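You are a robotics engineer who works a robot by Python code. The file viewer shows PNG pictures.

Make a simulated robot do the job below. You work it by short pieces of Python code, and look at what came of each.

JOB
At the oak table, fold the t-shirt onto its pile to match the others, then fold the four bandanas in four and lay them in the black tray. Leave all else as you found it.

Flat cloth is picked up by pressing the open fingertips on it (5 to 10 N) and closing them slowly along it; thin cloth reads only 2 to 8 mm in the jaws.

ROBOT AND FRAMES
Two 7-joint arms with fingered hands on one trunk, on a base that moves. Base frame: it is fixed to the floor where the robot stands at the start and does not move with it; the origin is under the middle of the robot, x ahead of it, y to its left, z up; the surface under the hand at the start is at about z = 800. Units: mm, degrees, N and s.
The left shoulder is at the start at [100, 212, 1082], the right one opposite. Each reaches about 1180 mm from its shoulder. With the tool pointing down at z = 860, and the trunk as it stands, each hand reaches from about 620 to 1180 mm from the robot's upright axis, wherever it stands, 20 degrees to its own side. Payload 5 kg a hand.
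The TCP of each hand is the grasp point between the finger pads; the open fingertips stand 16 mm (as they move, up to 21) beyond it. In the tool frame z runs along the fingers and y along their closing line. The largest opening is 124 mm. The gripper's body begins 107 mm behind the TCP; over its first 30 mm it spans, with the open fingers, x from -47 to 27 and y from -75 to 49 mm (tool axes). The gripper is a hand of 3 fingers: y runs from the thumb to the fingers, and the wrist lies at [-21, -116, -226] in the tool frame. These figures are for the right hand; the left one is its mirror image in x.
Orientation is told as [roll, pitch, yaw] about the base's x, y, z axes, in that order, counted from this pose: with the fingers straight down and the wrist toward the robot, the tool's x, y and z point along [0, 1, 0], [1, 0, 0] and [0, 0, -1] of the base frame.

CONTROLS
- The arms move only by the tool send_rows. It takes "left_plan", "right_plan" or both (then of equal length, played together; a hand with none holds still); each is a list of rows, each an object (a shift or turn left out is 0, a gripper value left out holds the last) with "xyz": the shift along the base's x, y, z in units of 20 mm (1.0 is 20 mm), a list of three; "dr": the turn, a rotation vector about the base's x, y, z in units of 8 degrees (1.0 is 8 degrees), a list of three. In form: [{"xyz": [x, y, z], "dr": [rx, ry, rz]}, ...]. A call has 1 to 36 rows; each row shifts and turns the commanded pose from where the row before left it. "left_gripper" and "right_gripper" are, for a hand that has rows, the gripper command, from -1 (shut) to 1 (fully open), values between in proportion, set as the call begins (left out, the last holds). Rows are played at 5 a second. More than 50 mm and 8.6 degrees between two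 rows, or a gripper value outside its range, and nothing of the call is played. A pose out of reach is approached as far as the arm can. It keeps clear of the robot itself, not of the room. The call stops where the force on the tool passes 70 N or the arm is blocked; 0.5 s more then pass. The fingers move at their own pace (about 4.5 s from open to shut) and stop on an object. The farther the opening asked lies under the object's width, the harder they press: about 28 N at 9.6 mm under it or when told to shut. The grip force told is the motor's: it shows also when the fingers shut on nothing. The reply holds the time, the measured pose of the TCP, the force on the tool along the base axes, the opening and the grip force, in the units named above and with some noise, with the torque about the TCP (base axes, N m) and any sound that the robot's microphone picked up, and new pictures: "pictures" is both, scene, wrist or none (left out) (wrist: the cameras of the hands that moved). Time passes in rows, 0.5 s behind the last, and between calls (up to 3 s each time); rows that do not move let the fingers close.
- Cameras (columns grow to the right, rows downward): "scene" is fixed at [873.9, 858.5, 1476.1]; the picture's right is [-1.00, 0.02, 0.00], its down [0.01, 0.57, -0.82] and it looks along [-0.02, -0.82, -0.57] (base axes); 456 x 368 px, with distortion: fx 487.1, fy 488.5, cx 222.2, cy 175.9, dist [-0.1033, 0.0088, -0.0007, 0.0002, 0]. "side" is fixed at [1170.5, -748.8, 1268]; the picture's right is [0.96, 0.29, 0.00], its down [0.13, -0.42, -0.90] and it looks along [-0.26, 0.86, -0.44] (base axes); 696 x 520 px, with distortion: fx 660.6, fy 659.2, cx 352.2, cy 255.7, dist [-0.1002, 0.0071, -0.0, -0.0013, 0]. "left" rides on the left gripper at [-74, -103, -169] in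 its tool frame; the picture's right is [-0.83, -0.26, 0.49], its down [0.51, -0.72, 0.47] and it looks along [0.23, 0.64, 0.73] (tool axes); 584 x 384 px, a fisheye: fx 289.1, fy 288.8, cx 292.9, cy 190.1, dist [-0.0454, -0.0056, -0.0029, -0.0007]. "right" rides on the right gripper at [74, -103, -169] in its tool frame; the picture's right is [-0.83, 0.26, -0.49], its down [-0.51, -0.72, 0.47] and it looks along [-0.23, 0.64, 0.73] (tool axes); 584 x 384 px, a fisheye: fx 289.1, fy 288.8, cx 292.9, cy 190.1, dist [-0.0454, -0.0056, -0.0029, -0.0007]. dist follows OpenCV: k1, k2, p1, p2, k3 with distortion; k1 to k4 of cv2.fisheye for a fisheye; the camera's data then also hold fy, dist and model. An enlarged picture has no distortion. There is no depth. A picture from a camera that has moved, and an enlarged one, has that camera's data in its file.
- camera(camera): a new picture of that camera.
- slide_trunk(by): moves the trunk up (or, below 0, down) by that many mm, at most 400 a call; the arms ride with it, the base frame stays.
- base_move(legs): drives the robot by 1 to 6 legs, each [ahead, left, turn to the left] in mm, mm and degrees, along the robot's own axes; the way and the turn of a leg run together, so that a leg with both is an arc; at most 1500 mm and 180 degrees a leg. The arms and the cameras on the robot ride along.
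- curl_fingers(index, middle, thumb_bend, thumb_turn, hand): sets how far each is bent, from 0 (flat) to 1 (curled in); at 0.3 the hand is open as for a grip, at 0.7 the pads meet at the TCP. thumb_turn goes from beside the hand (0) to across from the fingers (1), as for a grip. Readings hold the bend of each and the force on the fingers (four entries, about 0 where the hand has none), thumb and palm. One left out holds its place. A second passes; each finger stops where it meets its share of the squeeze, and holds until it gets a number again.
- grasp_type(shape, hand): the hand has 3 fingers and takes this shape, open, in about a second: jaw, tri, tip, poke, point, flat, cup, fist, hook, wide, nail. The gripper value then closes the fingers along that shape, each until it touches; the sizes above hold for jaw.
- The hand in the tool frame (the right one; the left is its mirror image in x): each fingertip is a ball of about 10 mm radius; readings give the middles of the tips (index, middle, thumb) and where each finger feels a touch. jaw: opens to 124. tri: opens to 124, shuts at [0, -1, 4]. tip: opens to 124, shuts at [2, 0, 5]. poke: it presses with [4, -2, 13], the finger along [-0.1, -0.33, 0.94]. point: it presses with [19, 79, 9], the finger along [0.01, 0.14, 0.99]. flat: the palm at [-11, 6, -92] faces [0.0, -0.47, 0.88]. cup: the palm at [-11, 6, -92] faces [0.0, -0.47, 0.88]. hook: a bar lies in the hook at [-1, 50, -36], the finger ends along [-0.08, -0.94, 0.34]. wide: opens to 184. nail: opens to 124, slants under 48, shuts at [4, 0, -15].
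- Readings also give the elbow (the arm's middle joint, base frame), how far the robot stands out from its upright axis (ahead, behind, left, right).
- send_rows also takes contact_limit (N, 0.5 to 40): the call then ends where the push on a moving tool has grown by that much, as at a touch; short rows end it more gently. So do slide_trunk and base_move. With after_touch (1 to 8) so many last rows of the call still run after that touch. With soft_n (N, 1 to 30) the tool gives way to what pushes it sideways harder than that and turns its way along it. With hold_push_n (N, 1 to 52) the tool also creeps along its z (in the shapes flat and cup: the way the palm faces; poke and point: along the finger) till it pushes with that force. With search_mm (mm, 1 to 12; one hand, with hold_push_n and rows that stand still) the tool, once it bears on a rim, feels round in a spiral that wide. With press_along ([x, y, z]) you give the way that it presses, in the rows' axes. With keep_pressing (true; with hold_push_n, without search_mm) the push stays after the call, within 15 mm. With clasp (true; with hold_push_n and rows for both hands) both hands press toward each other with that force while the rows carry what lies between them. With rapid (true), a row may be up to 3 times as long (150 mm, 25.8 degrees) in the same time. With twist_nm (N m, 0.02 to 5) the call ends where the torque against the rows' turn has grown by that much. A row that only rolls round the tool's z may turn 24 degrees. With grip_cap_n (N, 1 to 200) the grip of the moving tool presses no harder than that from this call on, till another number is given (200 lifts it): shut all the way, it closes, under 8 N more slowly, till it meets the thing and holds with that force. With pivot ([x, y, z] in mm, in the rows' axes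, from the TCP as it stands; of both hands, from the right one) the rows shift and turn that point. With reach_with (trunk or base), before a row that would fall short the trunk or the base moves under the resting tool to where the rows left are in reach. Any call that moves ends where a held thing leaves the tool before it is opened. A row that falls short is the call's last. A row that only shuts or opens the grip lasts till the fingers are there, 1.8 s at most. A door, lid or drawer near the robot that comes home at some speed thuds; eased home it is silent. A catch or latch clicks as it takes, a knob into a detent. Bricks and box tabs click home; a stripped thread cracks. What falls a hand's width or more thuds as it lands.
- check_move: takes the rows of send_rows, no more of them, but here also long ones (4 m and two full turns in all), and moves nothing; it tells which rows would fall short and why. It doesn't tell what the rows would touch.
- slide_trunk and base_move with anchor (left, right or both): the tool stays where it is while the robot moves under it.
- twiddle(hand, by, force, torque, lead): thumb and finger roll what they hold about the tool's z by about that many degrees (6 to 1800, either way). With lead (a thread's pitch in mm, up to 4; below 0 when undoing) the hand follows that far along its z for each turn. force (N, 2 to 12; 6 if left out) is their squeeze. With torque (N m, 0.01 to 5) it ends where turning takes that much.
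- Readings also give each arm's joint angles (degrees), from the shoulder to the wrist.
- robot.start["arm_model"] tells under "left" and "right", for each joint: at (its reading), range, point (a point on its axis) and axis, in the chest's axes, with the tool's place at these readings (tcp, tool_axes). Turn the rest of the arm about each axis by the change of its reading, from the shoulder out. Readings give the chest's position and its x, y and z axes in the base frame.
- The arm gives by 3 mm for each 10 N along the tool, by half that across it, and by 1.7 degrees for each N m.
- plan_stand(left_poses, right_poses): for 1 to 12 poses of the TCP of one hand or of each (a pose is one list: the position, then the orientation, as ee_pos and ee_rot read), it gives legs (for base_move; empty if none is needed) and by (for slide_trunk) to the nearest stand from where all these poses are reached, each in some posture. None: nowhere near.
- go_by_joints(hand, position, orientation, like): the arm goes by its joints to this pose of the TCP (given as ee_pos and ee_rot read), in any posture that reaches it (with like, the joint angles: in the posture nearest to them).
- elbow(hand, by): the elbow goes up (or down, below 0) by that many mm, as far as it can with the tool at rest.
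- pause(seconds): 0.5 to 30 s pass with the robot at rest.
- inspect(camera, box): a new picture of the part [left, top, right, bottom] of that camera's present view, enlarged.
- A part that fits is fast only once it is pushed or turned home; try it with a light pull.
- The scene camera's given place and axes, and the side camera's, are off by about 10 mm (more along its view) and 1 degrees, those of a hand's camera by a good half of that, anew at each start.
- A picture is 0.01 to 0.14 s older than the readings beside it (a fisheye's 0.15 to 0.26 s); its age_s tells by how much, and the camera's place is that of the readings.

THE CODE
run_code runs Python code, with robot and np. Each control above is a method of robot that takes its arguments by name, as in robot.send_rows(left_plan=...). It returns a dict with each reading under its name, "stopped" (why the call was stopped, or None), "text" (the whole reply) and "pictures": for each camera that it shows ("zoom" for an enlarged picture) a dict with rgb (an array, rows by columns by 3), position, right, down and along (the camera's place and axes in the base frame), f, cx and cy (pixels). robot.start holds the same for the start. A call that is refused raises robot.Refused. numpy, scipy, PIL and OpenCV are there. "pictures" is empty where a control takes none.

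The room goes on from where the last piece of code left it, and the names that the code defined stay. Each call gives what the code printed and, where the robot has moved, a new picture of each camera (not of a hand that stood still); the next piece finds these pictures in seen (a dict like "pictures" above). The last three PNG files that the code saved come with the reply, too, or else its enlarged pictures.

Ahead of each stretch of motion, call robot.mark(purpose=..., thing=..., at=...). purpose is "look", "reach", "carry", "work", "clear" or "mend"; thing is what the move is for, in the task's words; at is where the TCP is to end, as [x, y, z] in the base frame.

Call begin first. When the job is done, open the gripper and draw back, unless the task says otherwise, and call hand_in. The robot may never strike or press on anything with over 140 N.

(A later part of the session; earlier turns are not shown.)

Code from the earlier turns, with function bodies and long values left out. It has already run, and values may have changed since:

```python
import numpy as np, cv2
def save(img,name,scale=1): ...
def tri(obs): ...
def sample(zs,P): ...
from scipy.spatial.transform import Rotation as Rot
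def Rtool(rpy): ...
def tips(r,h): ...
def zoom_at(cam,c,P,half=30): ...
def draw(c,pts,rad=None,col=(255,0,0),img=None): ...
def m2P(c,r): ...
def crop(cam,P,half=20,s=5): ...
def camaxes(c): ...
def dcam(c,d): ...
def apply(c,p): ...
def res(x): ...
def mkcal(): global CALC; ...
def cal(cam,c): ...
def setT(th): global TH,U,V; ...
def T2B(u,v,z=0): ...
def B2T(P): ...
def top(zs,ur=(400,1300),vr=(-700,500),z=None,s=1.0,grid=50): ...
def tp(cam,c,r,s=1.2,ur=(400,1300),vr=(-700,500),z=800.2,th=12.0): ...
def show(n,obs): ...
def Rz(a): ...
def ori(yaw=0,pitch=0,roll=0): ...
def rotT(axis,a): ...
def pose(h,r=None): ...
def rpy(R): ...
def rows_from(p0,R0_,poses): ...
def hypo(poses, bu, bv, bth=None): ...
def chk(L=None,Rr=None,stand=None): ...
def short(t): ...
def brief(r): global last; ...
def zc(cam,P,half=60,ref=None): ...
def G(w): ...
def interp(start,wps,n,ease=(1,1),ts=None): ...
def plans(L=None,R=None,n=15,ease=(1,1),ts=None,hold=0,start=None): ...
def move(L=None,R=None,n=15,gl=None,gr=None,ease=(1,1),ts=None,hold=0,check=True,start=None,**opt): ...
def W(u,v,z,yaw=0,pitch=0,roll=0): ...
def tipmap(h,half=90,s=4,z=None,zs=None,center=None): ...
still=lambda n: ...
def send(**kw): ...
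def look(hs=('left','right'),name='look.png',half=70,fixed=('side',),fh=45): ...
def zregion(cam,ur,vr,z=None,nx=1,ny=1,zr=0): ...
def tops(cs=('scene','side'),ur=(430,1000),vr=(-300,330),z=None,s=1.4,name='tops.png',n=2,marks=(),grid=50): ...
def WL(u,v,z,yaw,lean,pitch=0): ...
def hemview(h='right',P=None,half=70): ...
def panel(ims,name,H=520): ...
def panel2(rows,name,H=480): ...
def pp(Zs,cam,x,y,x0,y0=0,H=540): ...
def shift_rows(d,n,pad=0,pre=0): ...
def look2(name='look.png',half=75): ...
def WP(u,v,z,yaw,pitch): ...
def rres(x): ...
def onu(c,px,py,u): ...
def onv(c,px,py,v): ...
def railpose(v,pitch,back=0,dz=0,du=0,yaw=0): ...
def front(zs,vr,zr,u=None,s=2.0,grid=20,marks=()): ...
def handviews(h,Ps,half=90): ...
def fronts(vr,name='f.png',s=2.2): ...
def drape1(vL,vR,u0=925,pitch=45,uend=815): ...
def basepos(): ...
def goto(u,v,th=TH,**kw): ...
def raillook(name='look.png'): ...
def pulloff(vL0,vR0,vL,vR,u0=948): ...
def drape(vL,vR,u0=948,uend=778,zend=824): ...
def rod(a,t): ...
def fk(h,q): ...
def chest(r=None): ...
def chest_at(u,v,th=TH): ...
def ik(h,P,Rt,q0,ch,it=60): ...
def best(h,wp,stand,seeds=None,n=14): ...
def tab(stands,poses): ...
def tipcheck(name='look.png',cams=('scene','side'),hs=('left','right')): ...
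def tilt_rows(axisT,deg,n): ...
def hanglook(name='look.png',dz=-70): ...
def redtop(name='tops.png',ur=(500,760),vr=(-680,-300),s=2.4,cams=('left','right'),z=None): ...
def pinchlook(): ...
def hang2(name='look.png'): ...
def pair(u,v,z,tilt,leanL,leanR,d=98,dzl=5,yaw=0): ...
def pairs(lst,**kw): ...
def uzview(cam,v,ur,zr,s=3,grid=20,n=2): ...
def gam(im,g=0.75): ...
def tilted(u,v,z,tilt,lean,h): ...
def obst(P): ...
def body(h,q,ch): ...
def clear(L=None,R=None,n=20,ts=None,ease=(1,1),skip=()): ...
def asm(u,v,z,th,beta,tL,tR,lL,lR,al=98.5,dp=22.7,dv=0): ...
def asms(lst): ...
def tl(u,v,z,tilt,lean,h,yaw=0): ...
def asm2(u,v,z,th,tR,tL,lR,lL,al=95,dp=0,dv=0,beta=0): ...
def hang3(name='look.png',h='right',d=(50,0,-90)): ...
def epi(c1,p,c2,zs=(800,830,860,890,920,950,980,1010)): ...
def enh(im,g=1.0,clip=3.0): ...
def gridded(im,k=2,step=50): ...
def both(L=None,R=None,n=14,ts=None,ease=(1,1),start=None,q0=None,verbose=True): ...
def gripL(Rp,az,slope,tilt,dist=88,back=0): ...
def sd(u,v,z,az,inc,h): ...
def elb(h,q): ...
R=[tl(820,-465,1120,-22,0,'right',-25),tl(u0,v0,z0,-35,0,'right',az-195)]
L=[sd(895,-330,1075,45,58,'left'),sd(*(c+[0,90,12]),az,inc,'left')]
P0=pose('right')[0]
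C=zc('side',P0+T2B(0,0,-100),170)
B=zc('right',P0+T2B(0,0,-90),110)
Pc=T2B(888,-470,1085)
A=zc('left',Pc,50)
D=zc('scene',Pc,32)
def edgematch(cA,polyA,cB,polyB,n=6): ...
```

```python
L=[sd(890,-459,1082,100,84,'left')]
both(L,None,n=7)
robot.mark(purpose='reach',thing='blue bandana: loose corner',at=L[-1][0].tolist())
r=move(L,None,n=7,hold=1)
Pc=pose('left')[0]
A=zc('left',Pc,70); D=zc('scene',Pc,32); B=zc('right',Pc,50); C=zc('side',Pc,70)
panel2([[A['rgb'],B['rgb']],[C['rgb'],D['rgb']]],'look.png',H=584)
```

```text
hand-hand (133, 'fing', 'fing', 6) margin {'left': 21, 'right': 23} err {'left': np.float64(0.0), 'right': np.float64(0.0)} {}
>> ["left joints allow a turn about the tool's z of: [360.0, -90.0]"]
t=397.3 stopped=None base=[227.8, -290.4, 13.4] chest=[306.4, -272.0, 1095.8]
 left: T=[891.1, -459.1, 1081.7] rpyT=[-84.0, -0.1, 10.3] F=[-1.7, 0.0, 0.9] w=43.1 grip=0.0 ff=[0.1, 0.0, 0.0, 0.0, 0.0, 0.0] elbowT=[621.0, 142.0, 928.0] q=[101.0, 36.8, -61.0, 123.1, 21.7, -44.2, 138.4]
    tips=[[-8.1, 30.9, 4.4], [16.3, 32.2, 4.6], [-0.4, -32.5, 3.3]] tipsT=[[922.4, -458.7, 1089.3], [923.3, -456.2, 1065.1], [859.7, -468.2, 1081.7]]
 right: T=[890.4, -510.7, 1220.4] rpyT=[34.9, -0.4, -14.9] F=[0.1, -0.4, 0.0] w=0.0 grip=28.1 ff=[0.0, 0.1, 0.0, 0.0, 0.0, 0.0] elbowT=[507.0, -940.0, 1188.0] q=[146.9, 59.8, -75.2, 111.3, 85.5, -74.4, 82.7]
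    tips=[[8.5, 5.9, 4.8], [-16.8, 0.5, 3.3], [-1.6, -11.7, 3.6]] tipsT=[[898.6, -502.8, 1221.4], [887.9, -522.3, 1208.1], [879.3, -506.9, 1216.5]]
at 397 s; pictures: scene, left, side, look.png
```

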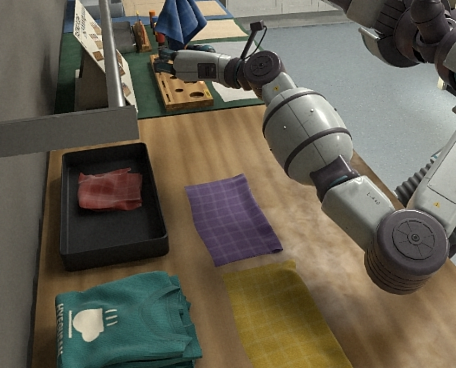

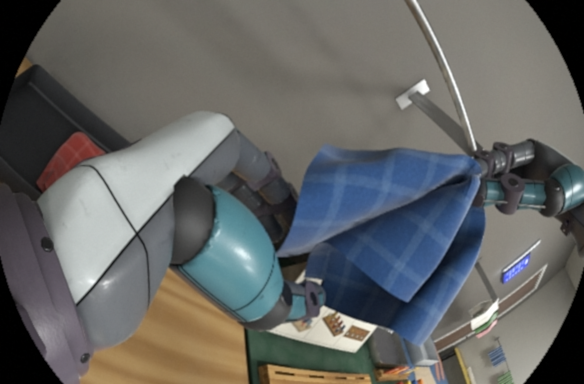

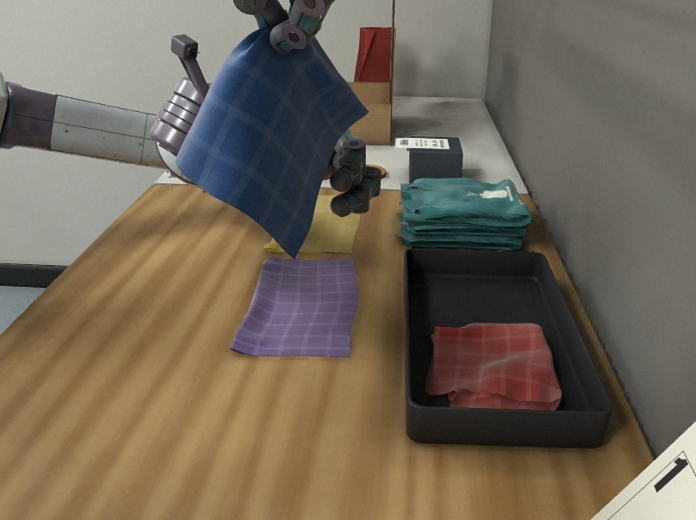

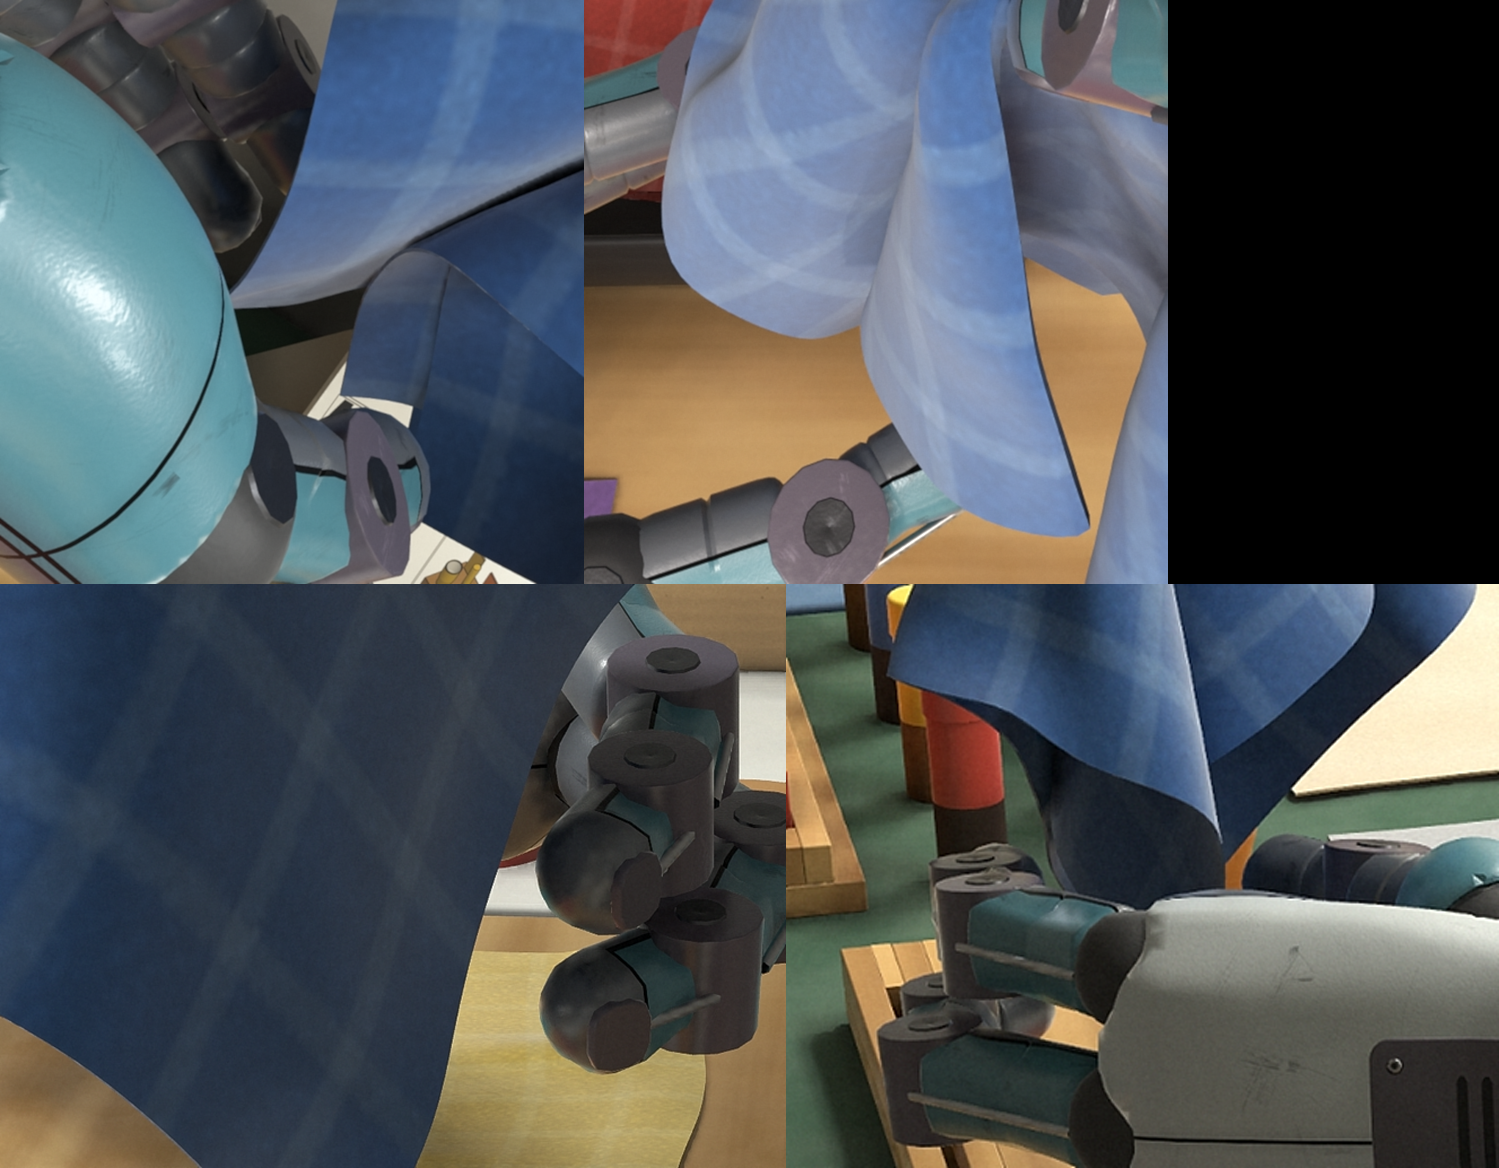

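```python
r=send(left_plan=still(9),left_gripper=-1)
Pc=pose('left')[0]
A=zc('left',Pc,70); D=zc('scene',Pc,32); B=zc('right',Pc,50); C=zc('side',Pc,70)
panel2([[A['rgb'],B['rgb']],[C['rgb'],D['rgb']]],'look.png',H=584)
```

```text
t=401.2 stopped=None base=[227.8, -290.4, 13.4] chest=[306.2, -272.0, 1095.9]
 left: T=[890.9, -459.0, 1081.9] rpyT=[-84.0, -0.2, 10.3] F=[-2.0, -0.1, 0.9] w=0.0 grip=28.2 ff=[0.0, 0.0, 0.0, 0.0, 0.0, 0.0] elbowT=[621.0, 142.0, 928.0] q=[100.9, 36.8, -60.9, 123.1, 21.7, -44.1, 138.4]
    tips=[[-8.9, 6.0, 6.0], [16.3, 1.8, 4.4], [1.8, -8.6, 2.3]] tipsT=[[898.0, -464.7, 1090.1], [893.2, -461.3, 1065.2], [882.8, -462.6, 1079.8]]
 right: T=[890.2, -510.6, 1220.4] rpyT=[34.9, -0.4, -14.9] F=[0.2, -0.4, 0.1] w=0.0 grip=27.7 ff=[0.0, 0.1, 0.0, 0.0, 0.0, 0.1] elbowT=[507.0, -940.0, 1188.0] q=[146.9, 59.8, -75.2, 111.3, 85.5, -74.4, 82.7]
    tips=[[8.5, 5.9, 4.8], [-16.8, 0.5, 3.3], [-1.6, -11.7, 3.6]] tipsT=[[898.4, -502.7, 1221.4], [887.7, -522.3, 1208.1], [879.1, -506.9, 1216.5]]
at 401 s; pictures: scene, left, side, look.png
```

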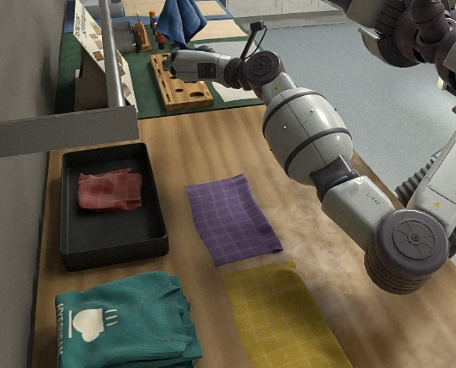

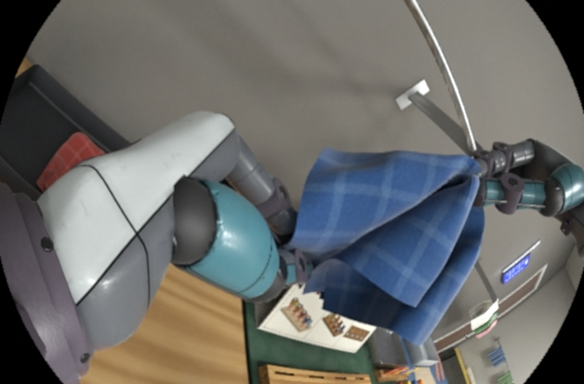

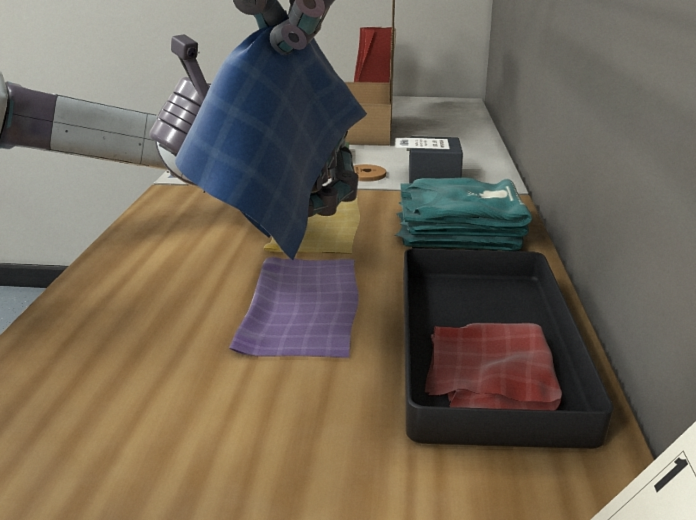

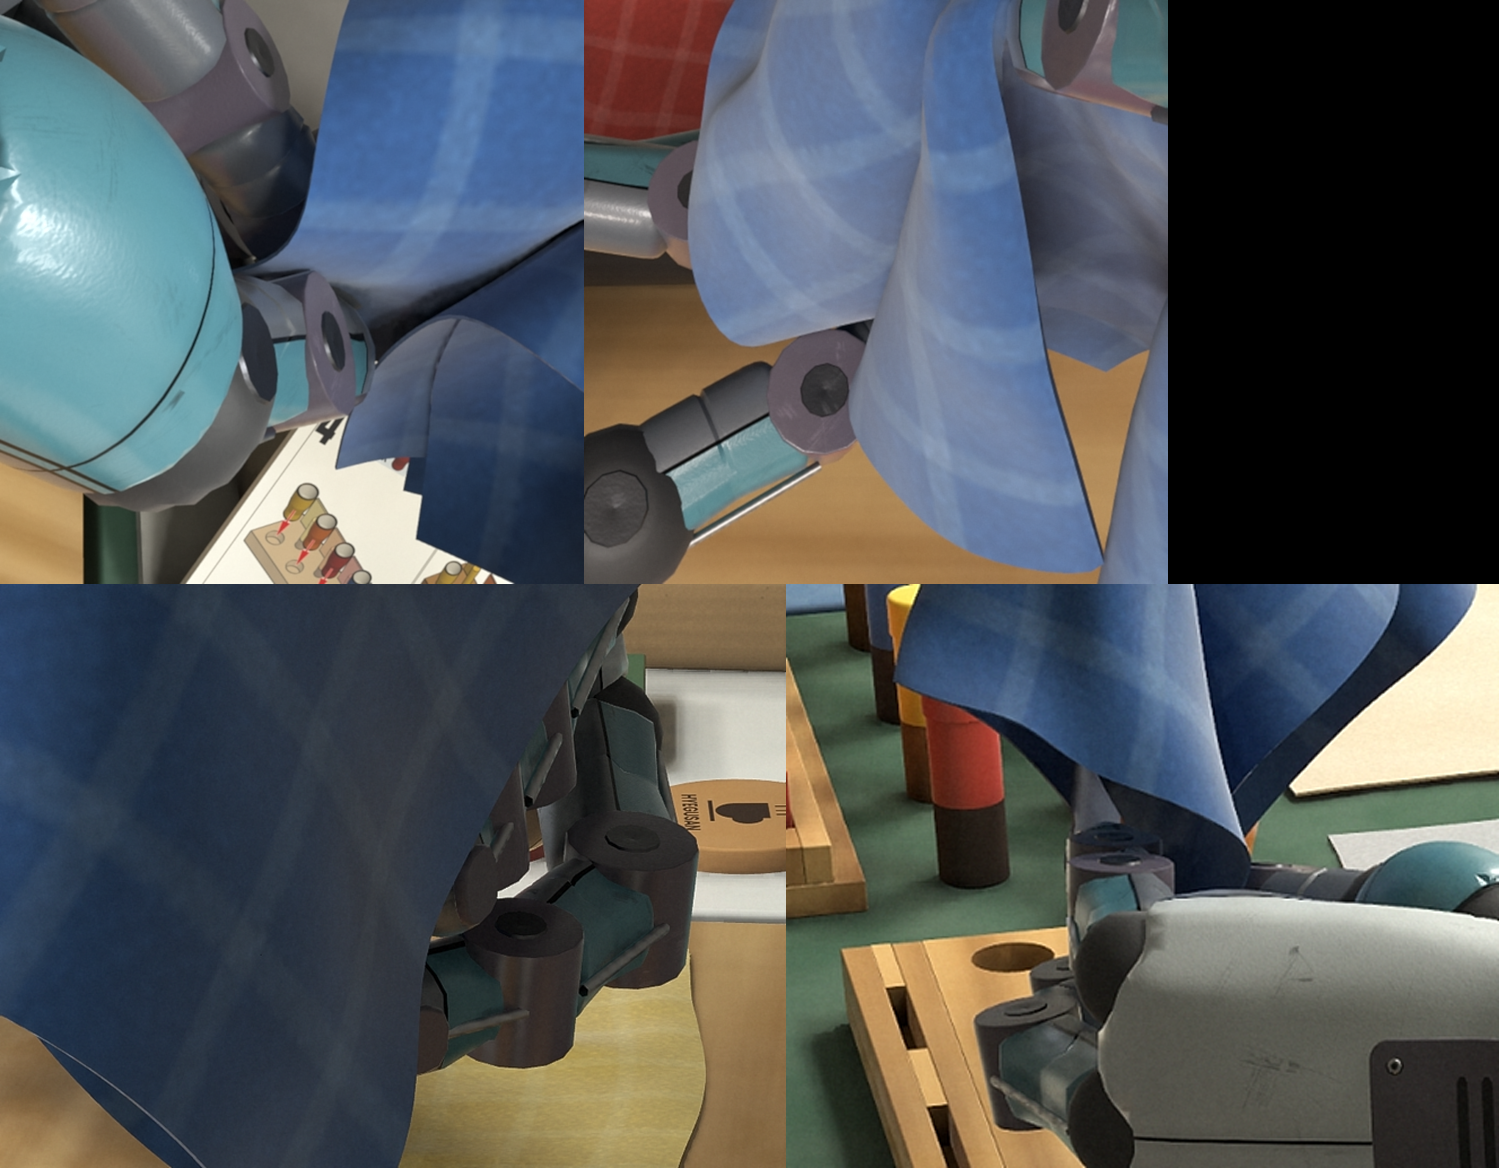

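```python
L1=[tl(880,-410,1150,0,55,'left',90+5),tl(860,-370,1235,0,18,'left',90)]
def hd_(u,v,z,lean,pitch=0,yaw=0):
    """yaw-0 hand (jaws close along u); lean + = body toward +v; pitch + = body toward the robot"""
    return (T2B(u,v,z),rotT((0,0,1),yaw)@rotT((0,1,0),-pitch)@rotT((1,0,0),-lean)@ori(0))
L1=[hd_(880,-405,1150,52,0,5),hd_(860,-365,1230,18)]
R1=[hd_(880,-500,1205,-42,0,-10),hd_(865,-470,1170,-50,0,-5)]
qs,en=both(L1,R1,n=12,ts=[0.5,1]); print({h:(np.round(q).tolist(),elb(h,q)) for h,q in qs.items()})
print([round(np.linalg.norm(a[0]-b[0])) for a,b in zip(interp(pose('left'),L1,12,ts=[0.5,1]),interp(pose('right'),R1,12,ts=[0.5,1]))])
L2=[hd_(858,-355,1242,15),hd_(850,-335,1262,10)]
R2=[hd_(862,-530,1165,-58),hd_(850,-550,1040,-75)]
qs,en=both(L2,R2,n=12,ts=[0.45,1],start=en,q0=qs); print({h:(np.round(q).tolist(),elb(h,q)) for h,q in qs.items()})
qs,en=both(None,[hd_(850,-410,1000,-78)],n=6,start=en,q0=qs); print({h:(np.round(q).tolist(),elb(h,q)) for h,q in qs.items()})
```

```text
hand-hand (85, 'fing', 'fing', 7) margin {'left': 19, 'right': 23} err {'left': np.float64(0.0), 'right': np.float64(0.0)} {}
{'left': ([151.0, 34.0, -76.0, 104.0, 86.0, -86.0, 79.0], ([628.0, 116.0, 1266.0], [744.0, -275.0, 1438.0])), 'right': ([137.0, 66.0, -73.0, 118.0, 90.0, -54.0, 82.0], ([477.0, -968.0, 1134.0], [733.0, -646.0, 1299.0]))}
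[144, 139, 131, 123, 115, 109, 105, 104, 107, 112, 117, 121]
hand-hand (103, 'fing', 'fing', 0) margin {'left': 15, 'right': 25} err {'left': np.float64(0.1), 'right': np.float64(0.0)} {}
{'left': ([155.0, 33.0, -76.0, 101.0, 88.0, -93.0, 73.0], ([615.0, 110.0, 1296.0], [734.0, -275.0, 1480.0])), 'right': ([109.0, 81.0, -72.0, 119.0, 134.0, -20.0, 34.0], ([361.0, -1012.0, 1063.0], [734.0, -773.0, 1078.0]))}
hand-hand (250, 'fing', 'fing', 4) margin {'left': 15, 'right': 19} err {'left': np.float64(0.0), 'right': np.float64(0.0)} {}
{'left': ([155.0, 33.0, -76.0, 101.0, 88.0, -93.0, 73.0], ([615.0, 110.0, 1296.0], [734.0, -275.0, 1480.0])), 'right': ([113.0, 69.0, -83.0, 125.0, 61.0, -9.0, 105.0], ([455.0, -979.0, 1043.0], [734.0, -635.0, 1026.0]))}
at 401 s; pictures: none, as the robot has not moved
```

```python
robot.mark(purpose='mend',thing='blue bandana: hang it from one corner',at=L2[-1][0].tolist())
r=move(L1,R1,n=12,ts=[0.5,1],ease=(1,0))
if r and r['stopped'] is None and r['left_finger_force']>20:
    r=move(L2,R2,n=14,ts=[0.5,1],gr=46,hold=6)
Pc=pose('left')[0]+T2B(0,-30,-200)
A=zc('left',Pc,130); D=zc('scene',Pc,95); B=zc('right',Pc,150); C=zc('side',Pc,220)
panel2([[A['rgb'],B['rgb']],[C['rgb'],D['rgb']]],'look.png',H=584)
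```

```text
>> ["left joints allow a turn about the tool's z of: [180.0, -90.0]", "right joints allow a turn about the tool's z of: [140.0, -230.0]"]
t=404.2 stopped=None base=[227.8, -290.4, 13.4] chest=[306.5, -271.6, 1096.3]
 left: T=[859.3, -364.3, 1230.1] rpyT=[-18.0, 0.1, 0.3] F=[-0.6, -0.1, 0.5] w=0.0 grip=28.2 ff=[0.1, 0.1, 0.1, 0.0, 0.0, 0.0] elbowT=[631.0, 115.0, 1261.0] q=[149.9, 33.4, -74.4, 103.9, 85.2, -86.7, 79.3]
    tips=[[-8.9, 6.0, 6.0], [15.5, 2.4, 3.3], [2.1, -7.7, 2.7]] tipsT=[[865.4, -374.6, 1227.1], [861.7, -350.6, 1222.2], [851.6, -363.2, 1226.9]]
 right: T=[864.9, -469.3, 1169.9] rpyT=[50.1, 0.2, -4.9] F=[0.1, -0.1, 0.4] w=0.0 grip=27.9 ff=[0.0, 0.0, 0.0, 0.0, 0.0, 0.0] elbowT=[477.0, -968.0, 1135.0] q=[136.7, 66.2, -73.7, 118.4, 90.2, -53.5, 81.7]
    tips=[[8.5, 5.9, 4.8], [-16.8, 0.5, 3.3], [-1.6, -11.7, 3.6]] tipsT=[[871.5, -460.7, 1173.3], [864.6, -477.6, 1154.9], [853.3, -466.6, 1166.4]]
>> ["left joints allow a turn about the tool's z of: [160.0, -60.0]", "right joints allow a turn about the tool's z of: [160.0, 0.0]"]
t=408.4 stopped=None base=[227.8, -290.4, 13.4] chest=[306.2, -272.0, 1095.9]
 left: T=[850.3, -335.5, 1261.4] rpyT=[-9.9, 0.1, 0.1] F=[-0.6, -0.4, 0.2] w=0.0 grip=27.7 ff=[0.0, 0.0, 0.0, 0.0, 0.0, 0.0] elbowT=[621.0, 108.0, 1289.0] q=[154.0, 32.4, -74.7, 100.8, 87.0, -94.0, 73.0]
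    tips=[[-8.9, 6.0, 6.0], [15.5, 2.4, 3.3], [2.1, -7.7, 2.7]] tipsT=[[856.3, -345.3, 1257.0], [852.6, -320.8, 1255.5], [842.6, -333.9, 1258.4]]
 right: T=[849.8, -550.7, 1040.5] rpyT=[74.9, -0.2, 0.0] F=[-0.1, -0.4, 0.3] w=45.9 grip=0.0 ff=[0.0, 0.1, 0.0, 0.0, 0.0, 0.0] elbowT=[361.0, -1012.0, 1062.0] q=[107.8, 81.4, -70.7, 118.8, 133.7, -20.3, 33.7]
    tips=[[8.5, 32.8, 4.9], [-14.7, 33.4, 4.7], [0.5, -34.2, 3.0]] tipsT=[[882.6, -543.8, 1047.5], [883.3, -550.0, 1025.2], [815.6, -547.7, 1040.1]]
at 409 s; pictures: scene, right, left, side, look.png
```

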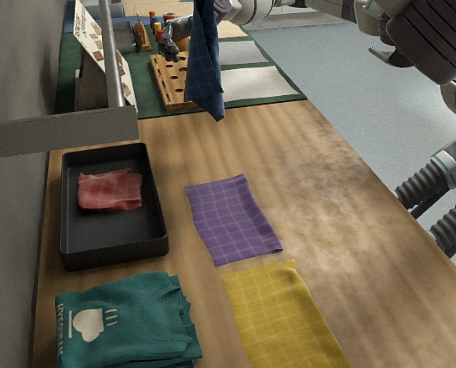

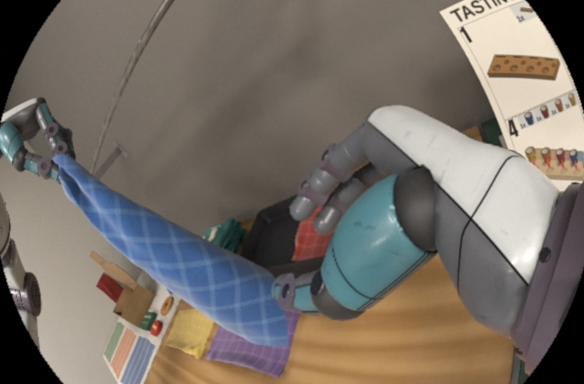

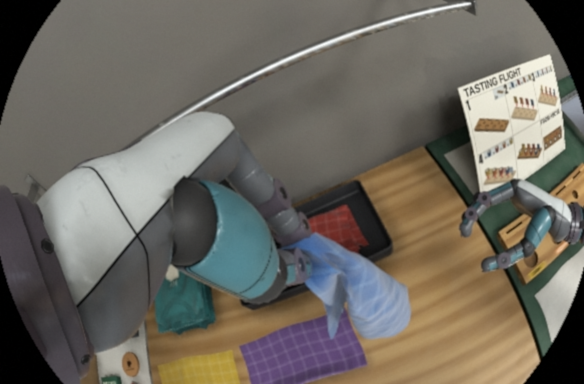

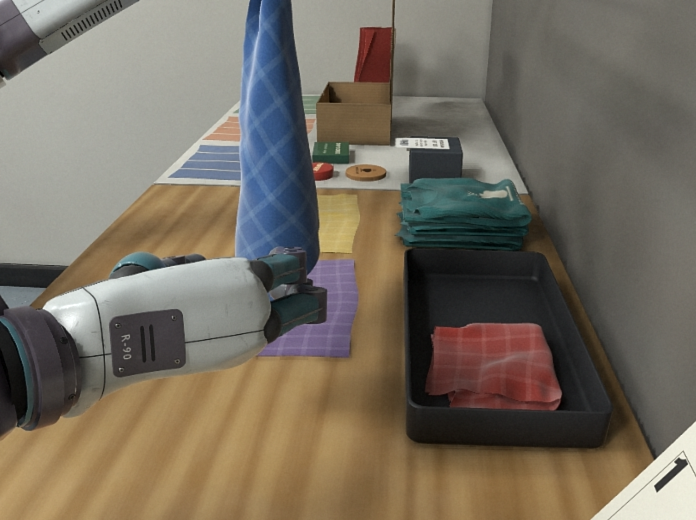

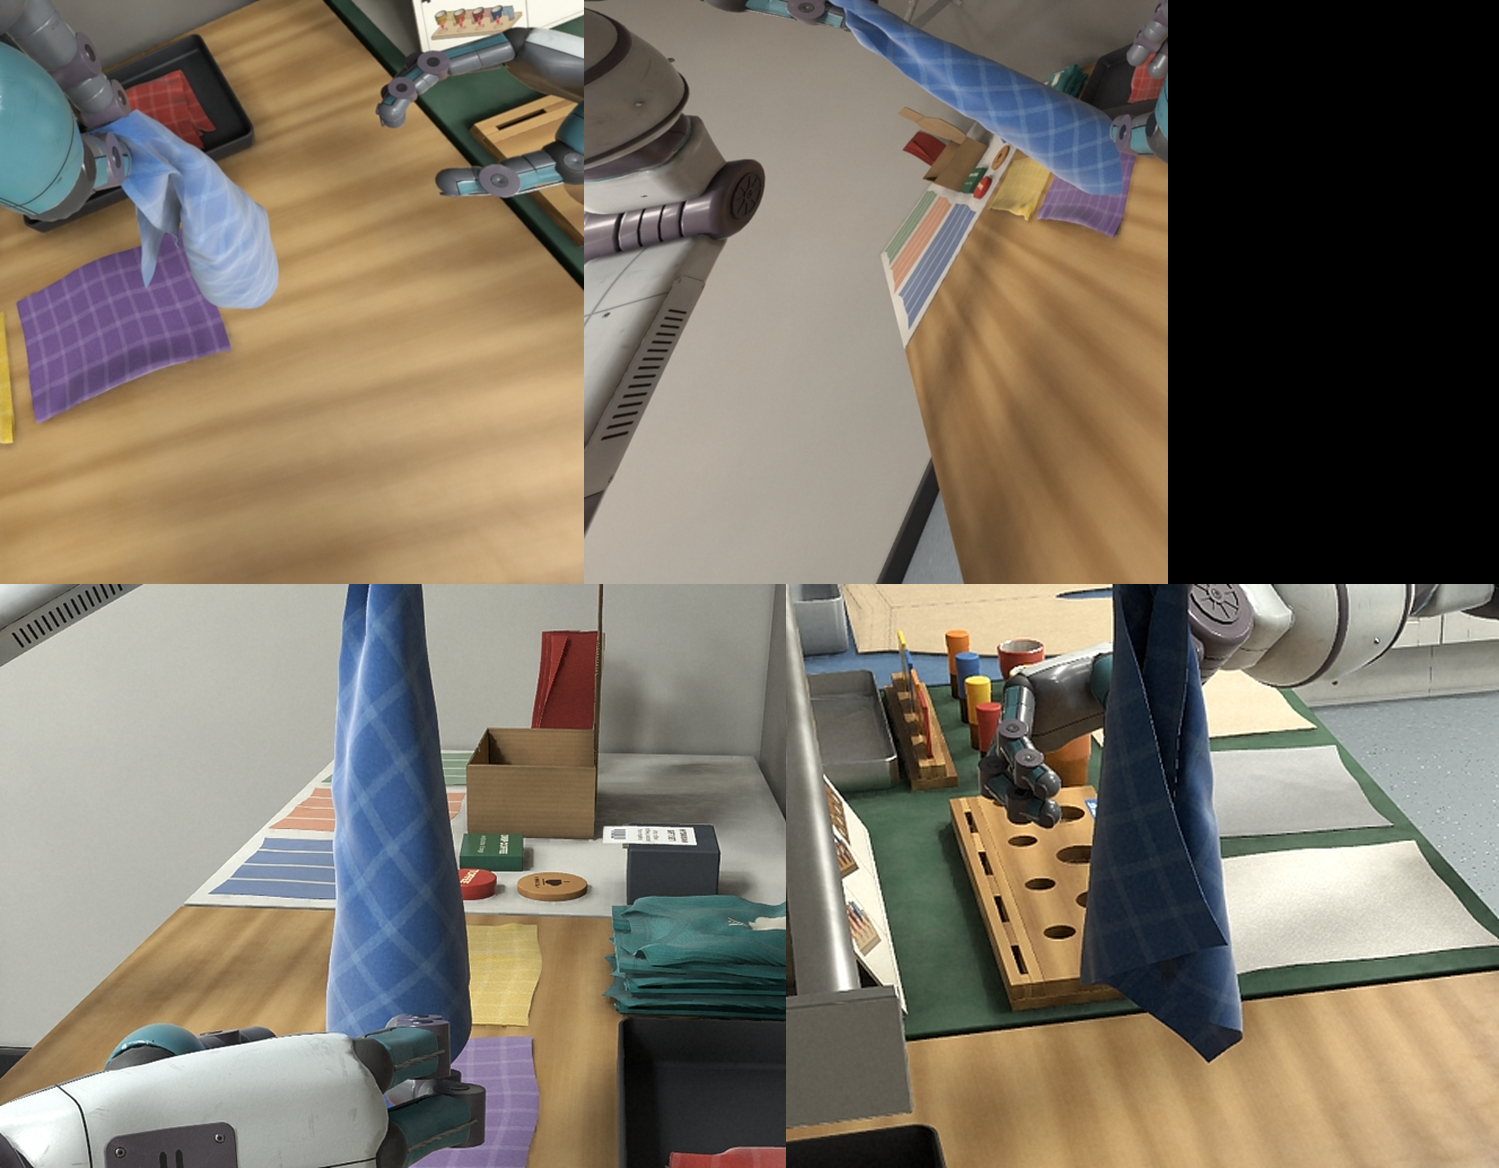

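```python
print(D['rgb'].shape)
k=584/D['rgb'].shape[0]
K=show('corner',[(A,147,287),(D,(1226-786)/k,(944-584)/k)])
A=zc('left',K+T2B(10,-15,10),45); D=zc('scene',K+T2B(10,-15,10),45)
save(gridded(enh(A['rgb'],clip=2),1.8),'a.png'); save(gridded(enh(D['rgb'],clip=2),2.2),'d.png')
```

```text
(373, 456, 3)
corner [ 820.  -286.2 1037.9] [1.1 1.1]
at 412 s; pictures: a.png, d.png
```

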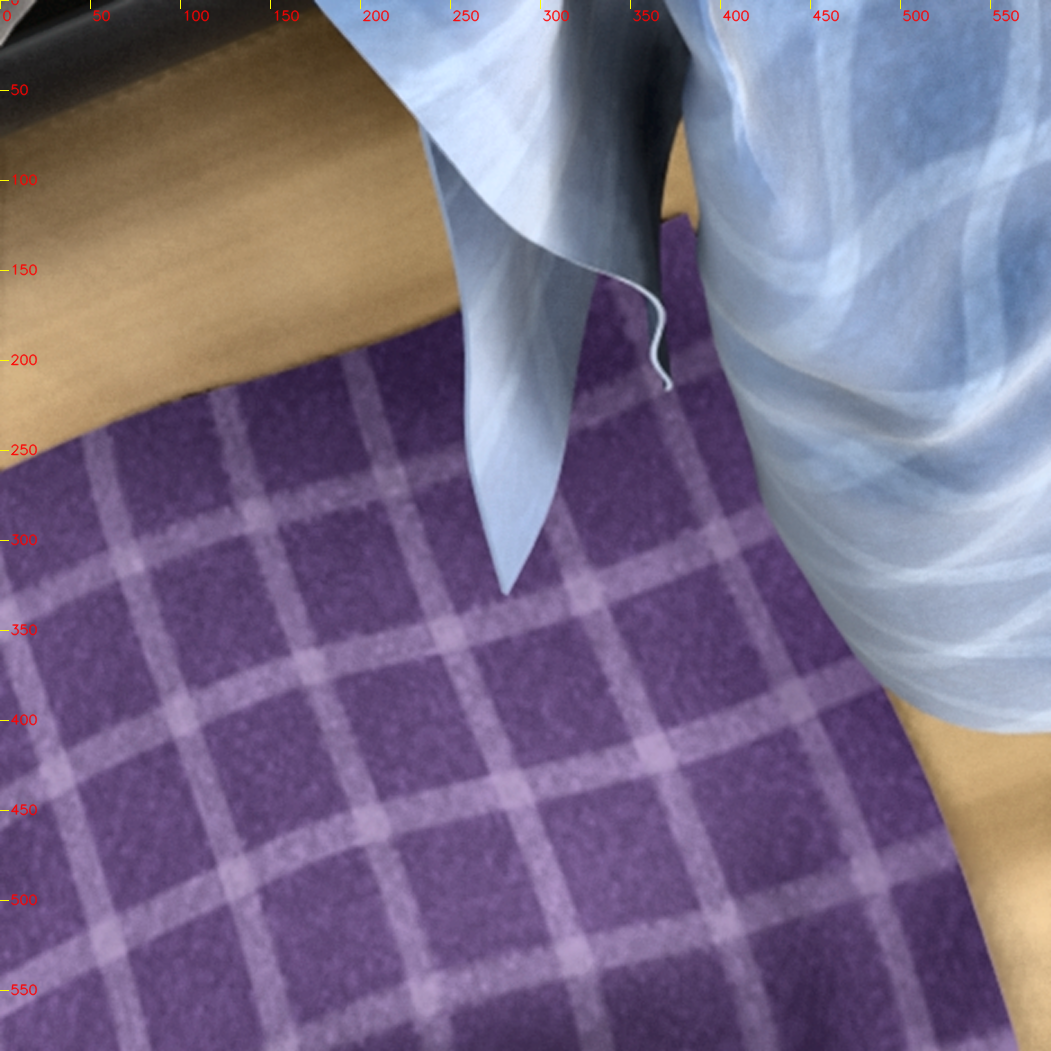

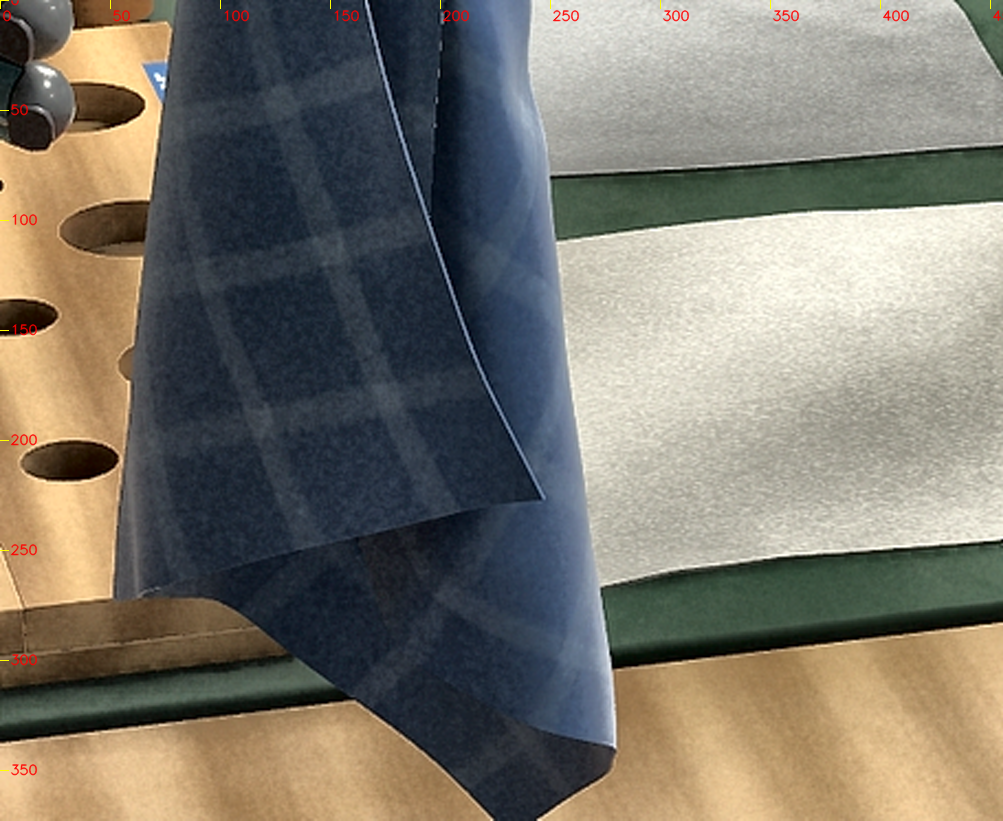

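```python
Pt=pose('left')[0]
A2=zc('left',Pt+T2B(0,-15,-35),62); B2=zc('right',Pt+T2B(0,-10,-45),45)
D2=cal('scene',robot.inspect(camera='scene',box=[160,0,250,75])['pictures']['zoom'])
C2=cal('side',robot.inspect(camera='side',box=[200,0,340,105])['pictures']['zoom'])
save(gridded(enh(A2['rgb'],clip=2),1.8),'a.png'); save(gridded(enh(B2['rgb'],clip=2),1.8),'b.png'); panel2([[enh(D2['rgb']),enh(C2['rgb'])]],'d.png',H=600)
```

```text
at 414 s; pictures: a.png, b.png, d.png
```

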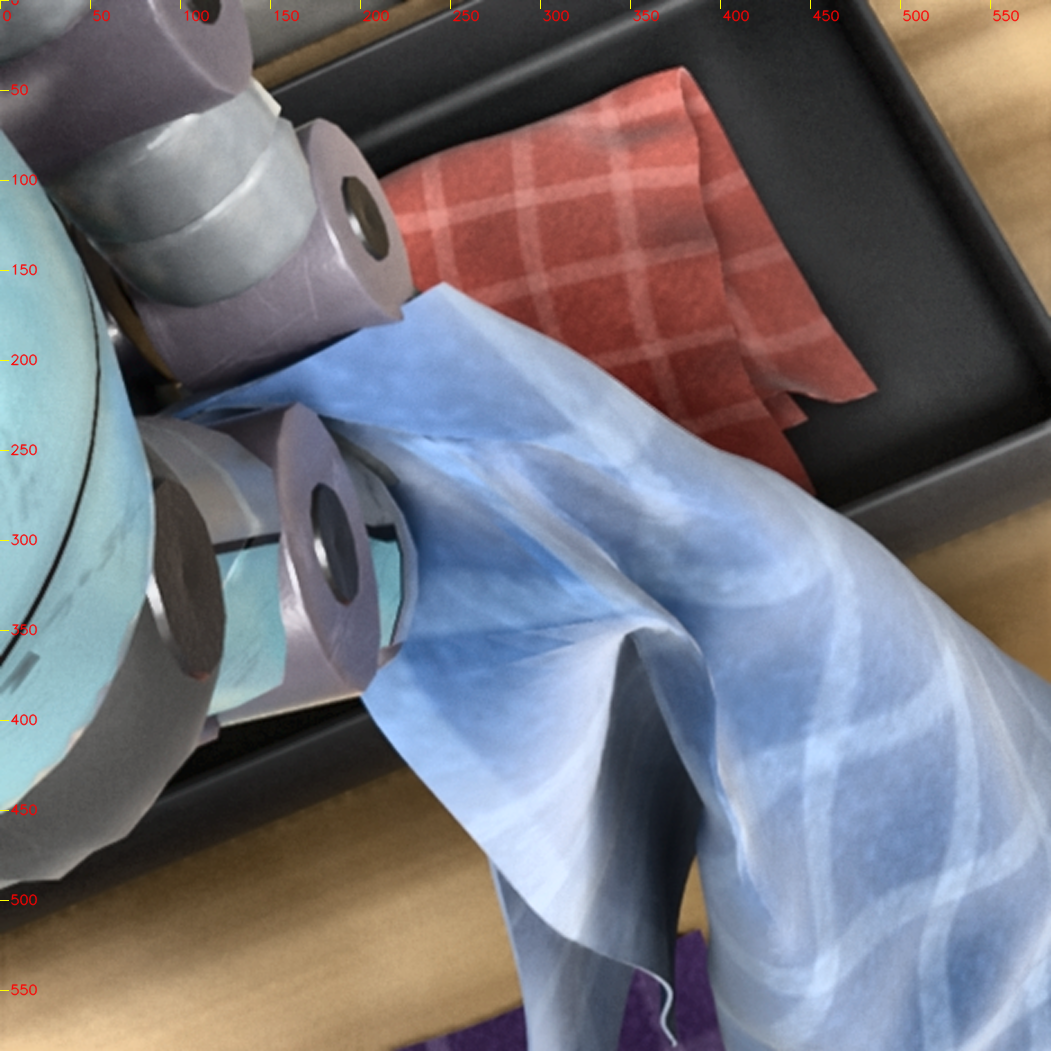

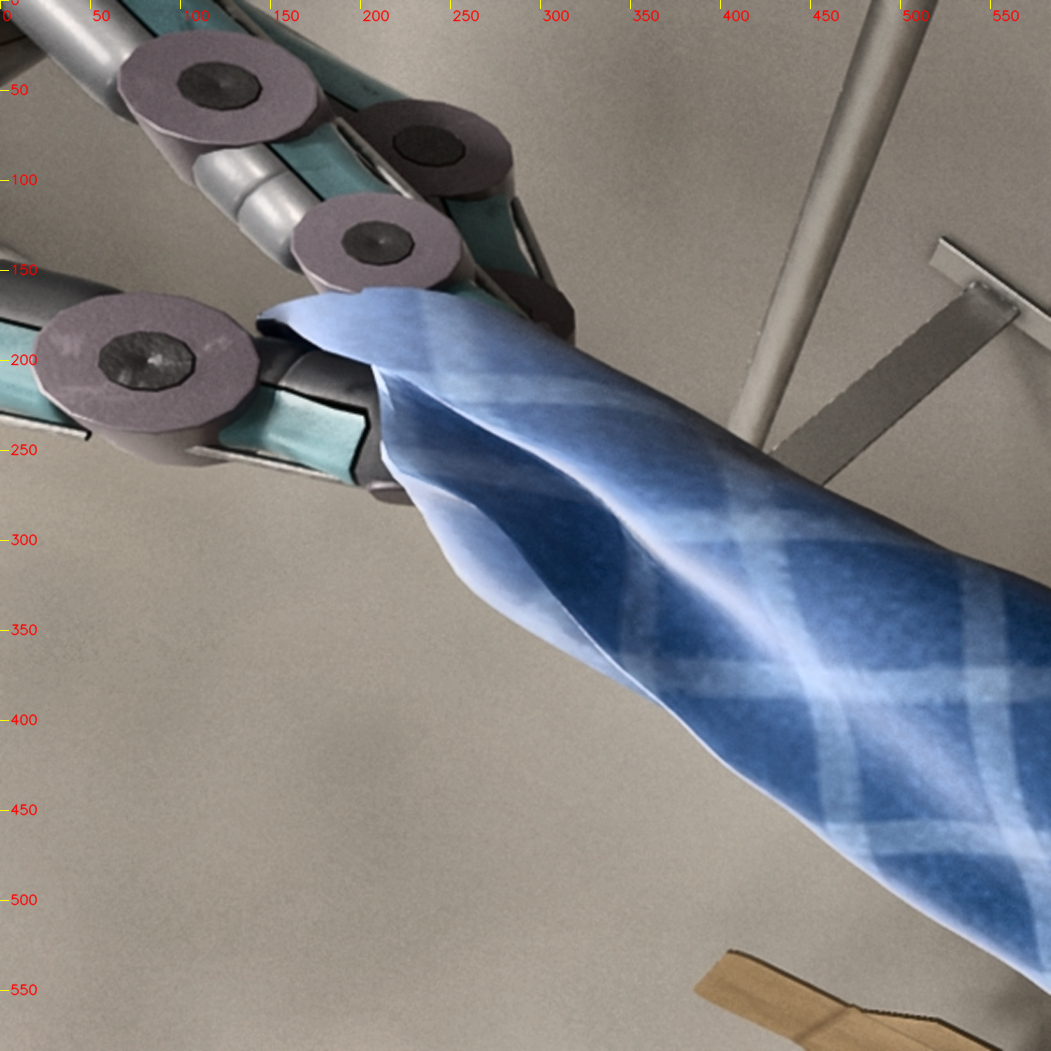

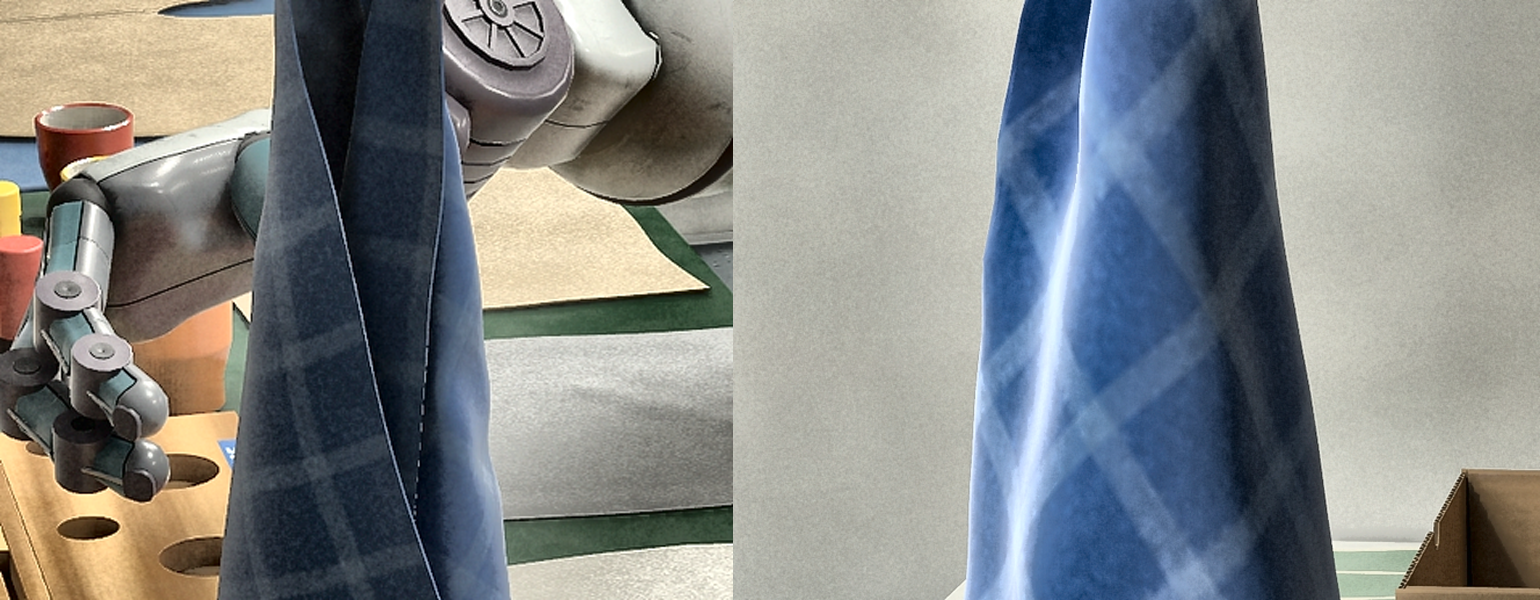

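```python
def rang(a,b): return np.degrees(Rot.from_matrix(a[1]@b[1].T).magnitude())
for psi,tt in ((-45,70),(-60,70),(-75,70),(-60,55)):
    Lf=tl(815,-350,1255,tt,0,'left',psi)
    L=[tl(835,-340,1260,tt*0.45,10,'left',45+psi/2),Lf]
    print(psi,tt,rang(pose('left'),L[0]),rang(L[0],Lf))
    hd=np.array([np.cos(np.radians(psi)),np.sin(np.radians(psi)),0]); c=np.array([815,-350,1020])+hd*30+np.array([hd[1],-hd[0],0])*45
    R=[hd_(850,-545,1042,-74,0,(psi+90)/2),sd(*(c+hd*110+[0,0,25]),psi,75,'right')]
    qs,en=both(L,R,n=24,ts=[0.5,1]); print({h:(np.round(q).tolist(),elb(h,q)) for h,q in qs.items()})
    qs,en=both(None,[sd(*c,psi,75,'right')],n=6,start=en,q0=qs); print(np.round(qs['right']),elb('right',qs['right']))
```

```text
-45 70 80.17479368597597 69.93221086519551
hand-hand (228, 'fing', 'fing', 23) margin {'left': 16, 'right': 12} err {'left': np.float64(0.0), 'right': np.float64(0.0)} {'r:sign': (39, 'wrist', 23)}
{'left': ([122.0, 45.0, -48.0, 113.0, 118.0, -54.0, -89.0], ([611.0, 197.0, 1080.0], [752.0, -123.0, 1352.0])), 'right': ([109.0, 53.0, -65.0, 85.0, 152.0, -71.0, 7.0], ([563.0, -905.0, 1008.0], [958.0, -721.0, 1083.0]))}
hand-hand (202, 'fing', 'fing', 5) margin {'left': 31, 'right': 12} err {'left': np.float64(0.0), 'right': np.float64(0.0)} {'r:sign': (49, 'wrist', 0)}
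[106.  56. -66. 102. 150. -57.  10.] ([541.0, -920.0, 995.0], [881.0, -643.0, 1058.0])
-60 70 86.45863539437124 76.14464196119866
hand-hand (228, 'fing', 'fing', 23) margin {'left': 16, 'right': 14} err {'left': np.float64(0.0), 'right': np.float64(0.1)} {}
{'left': ([117.0, 38.0, -41.0, 104.0, 129.0, -68.0, -104.0], ([643.0, 155.0, 1044.0], [813.0, -115.0, 1352.0])), 'right': ([106.0, 65.0, -64.0, 102.0, 150.0, -51.0, 12.0], ([478.0, -965.0, 1020.0], [857.0, -745.0, 1083.0]))}
hand-hand (202, 'fing', 'fing', 5) margin {'left': 35, 'right': 14} err {'left': np.float64(0.0), 'right': np.float64(0.0)} {}
[106.  64. -69. 115. 144. -38.  18.] ([488.0, -958.0, 1013.0], [802.0, -650.0, 1058.0])
-75 70 92.8895540136984 82.54101521518305
hand-hand (228, 'fing', 'fing', 23) margin {'left': 16, 'right': 20} err {'left': np.float64(0.0), 'right': np.float64(0.0)} {}
{'left': ([115.0, 31.0, -37.0, 95.0, 137.0, -82.0, -113.0], ([672.0, 106.0, 1031.0], [874.0, -122.0, 1352.0])), 'right': ([105.0, 77.0, -67.0, 118.0, 144.0, -31.0, 22.0], ([396.0, -1002.0, 1046.0], [754.0, -743.0, 1083.0]))}
hand-hand (202, 'fing', 'fing', 5) margin {'left': 27, 'right': 18} err {'left': np.float64(0.0), 'right': np.float64(0.0)} {}
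[113.  70. -79. 126. 124. -18.  41.] ([449.0, -982.0, 1047.0], [725.0, -636.0, 1058.0])
-60 55 83.35660427642122 74.31617394483747
hand-hand (231, 'fing', 'fing', 23) margin {'left': 16, 'right': 14} err {'left': np.float64(0.0), 'right': np.float64(0.1)} {}
{'left': ([123.0, 34.0, -44.0, 98.0, 128.0, -80.0, -93.0], ([664.0, 124.0, 1089.0], [829.0, -143.0, 1402.0])), 'right': ([106.0, 65.0, -64.0, 102.0, 150.0, -51.0, 12.0], ([478.0, -965.0, 1020.0], [857.0, -745.0, 1083.0]))}
hand-hand (205, 'fing', 'fing', 5) margin {'left': 35, 'right': 14} err {'left': np.float64(0.0), 'right': np.float64(0.0)} {}
[106.  64. -69. 115. 144. -38.  18.] ([488.0, -958.0, 1013.0], [802.0, -650.0, 1058.0])
at 414 s; pictures: none, as the robot has not moved
```

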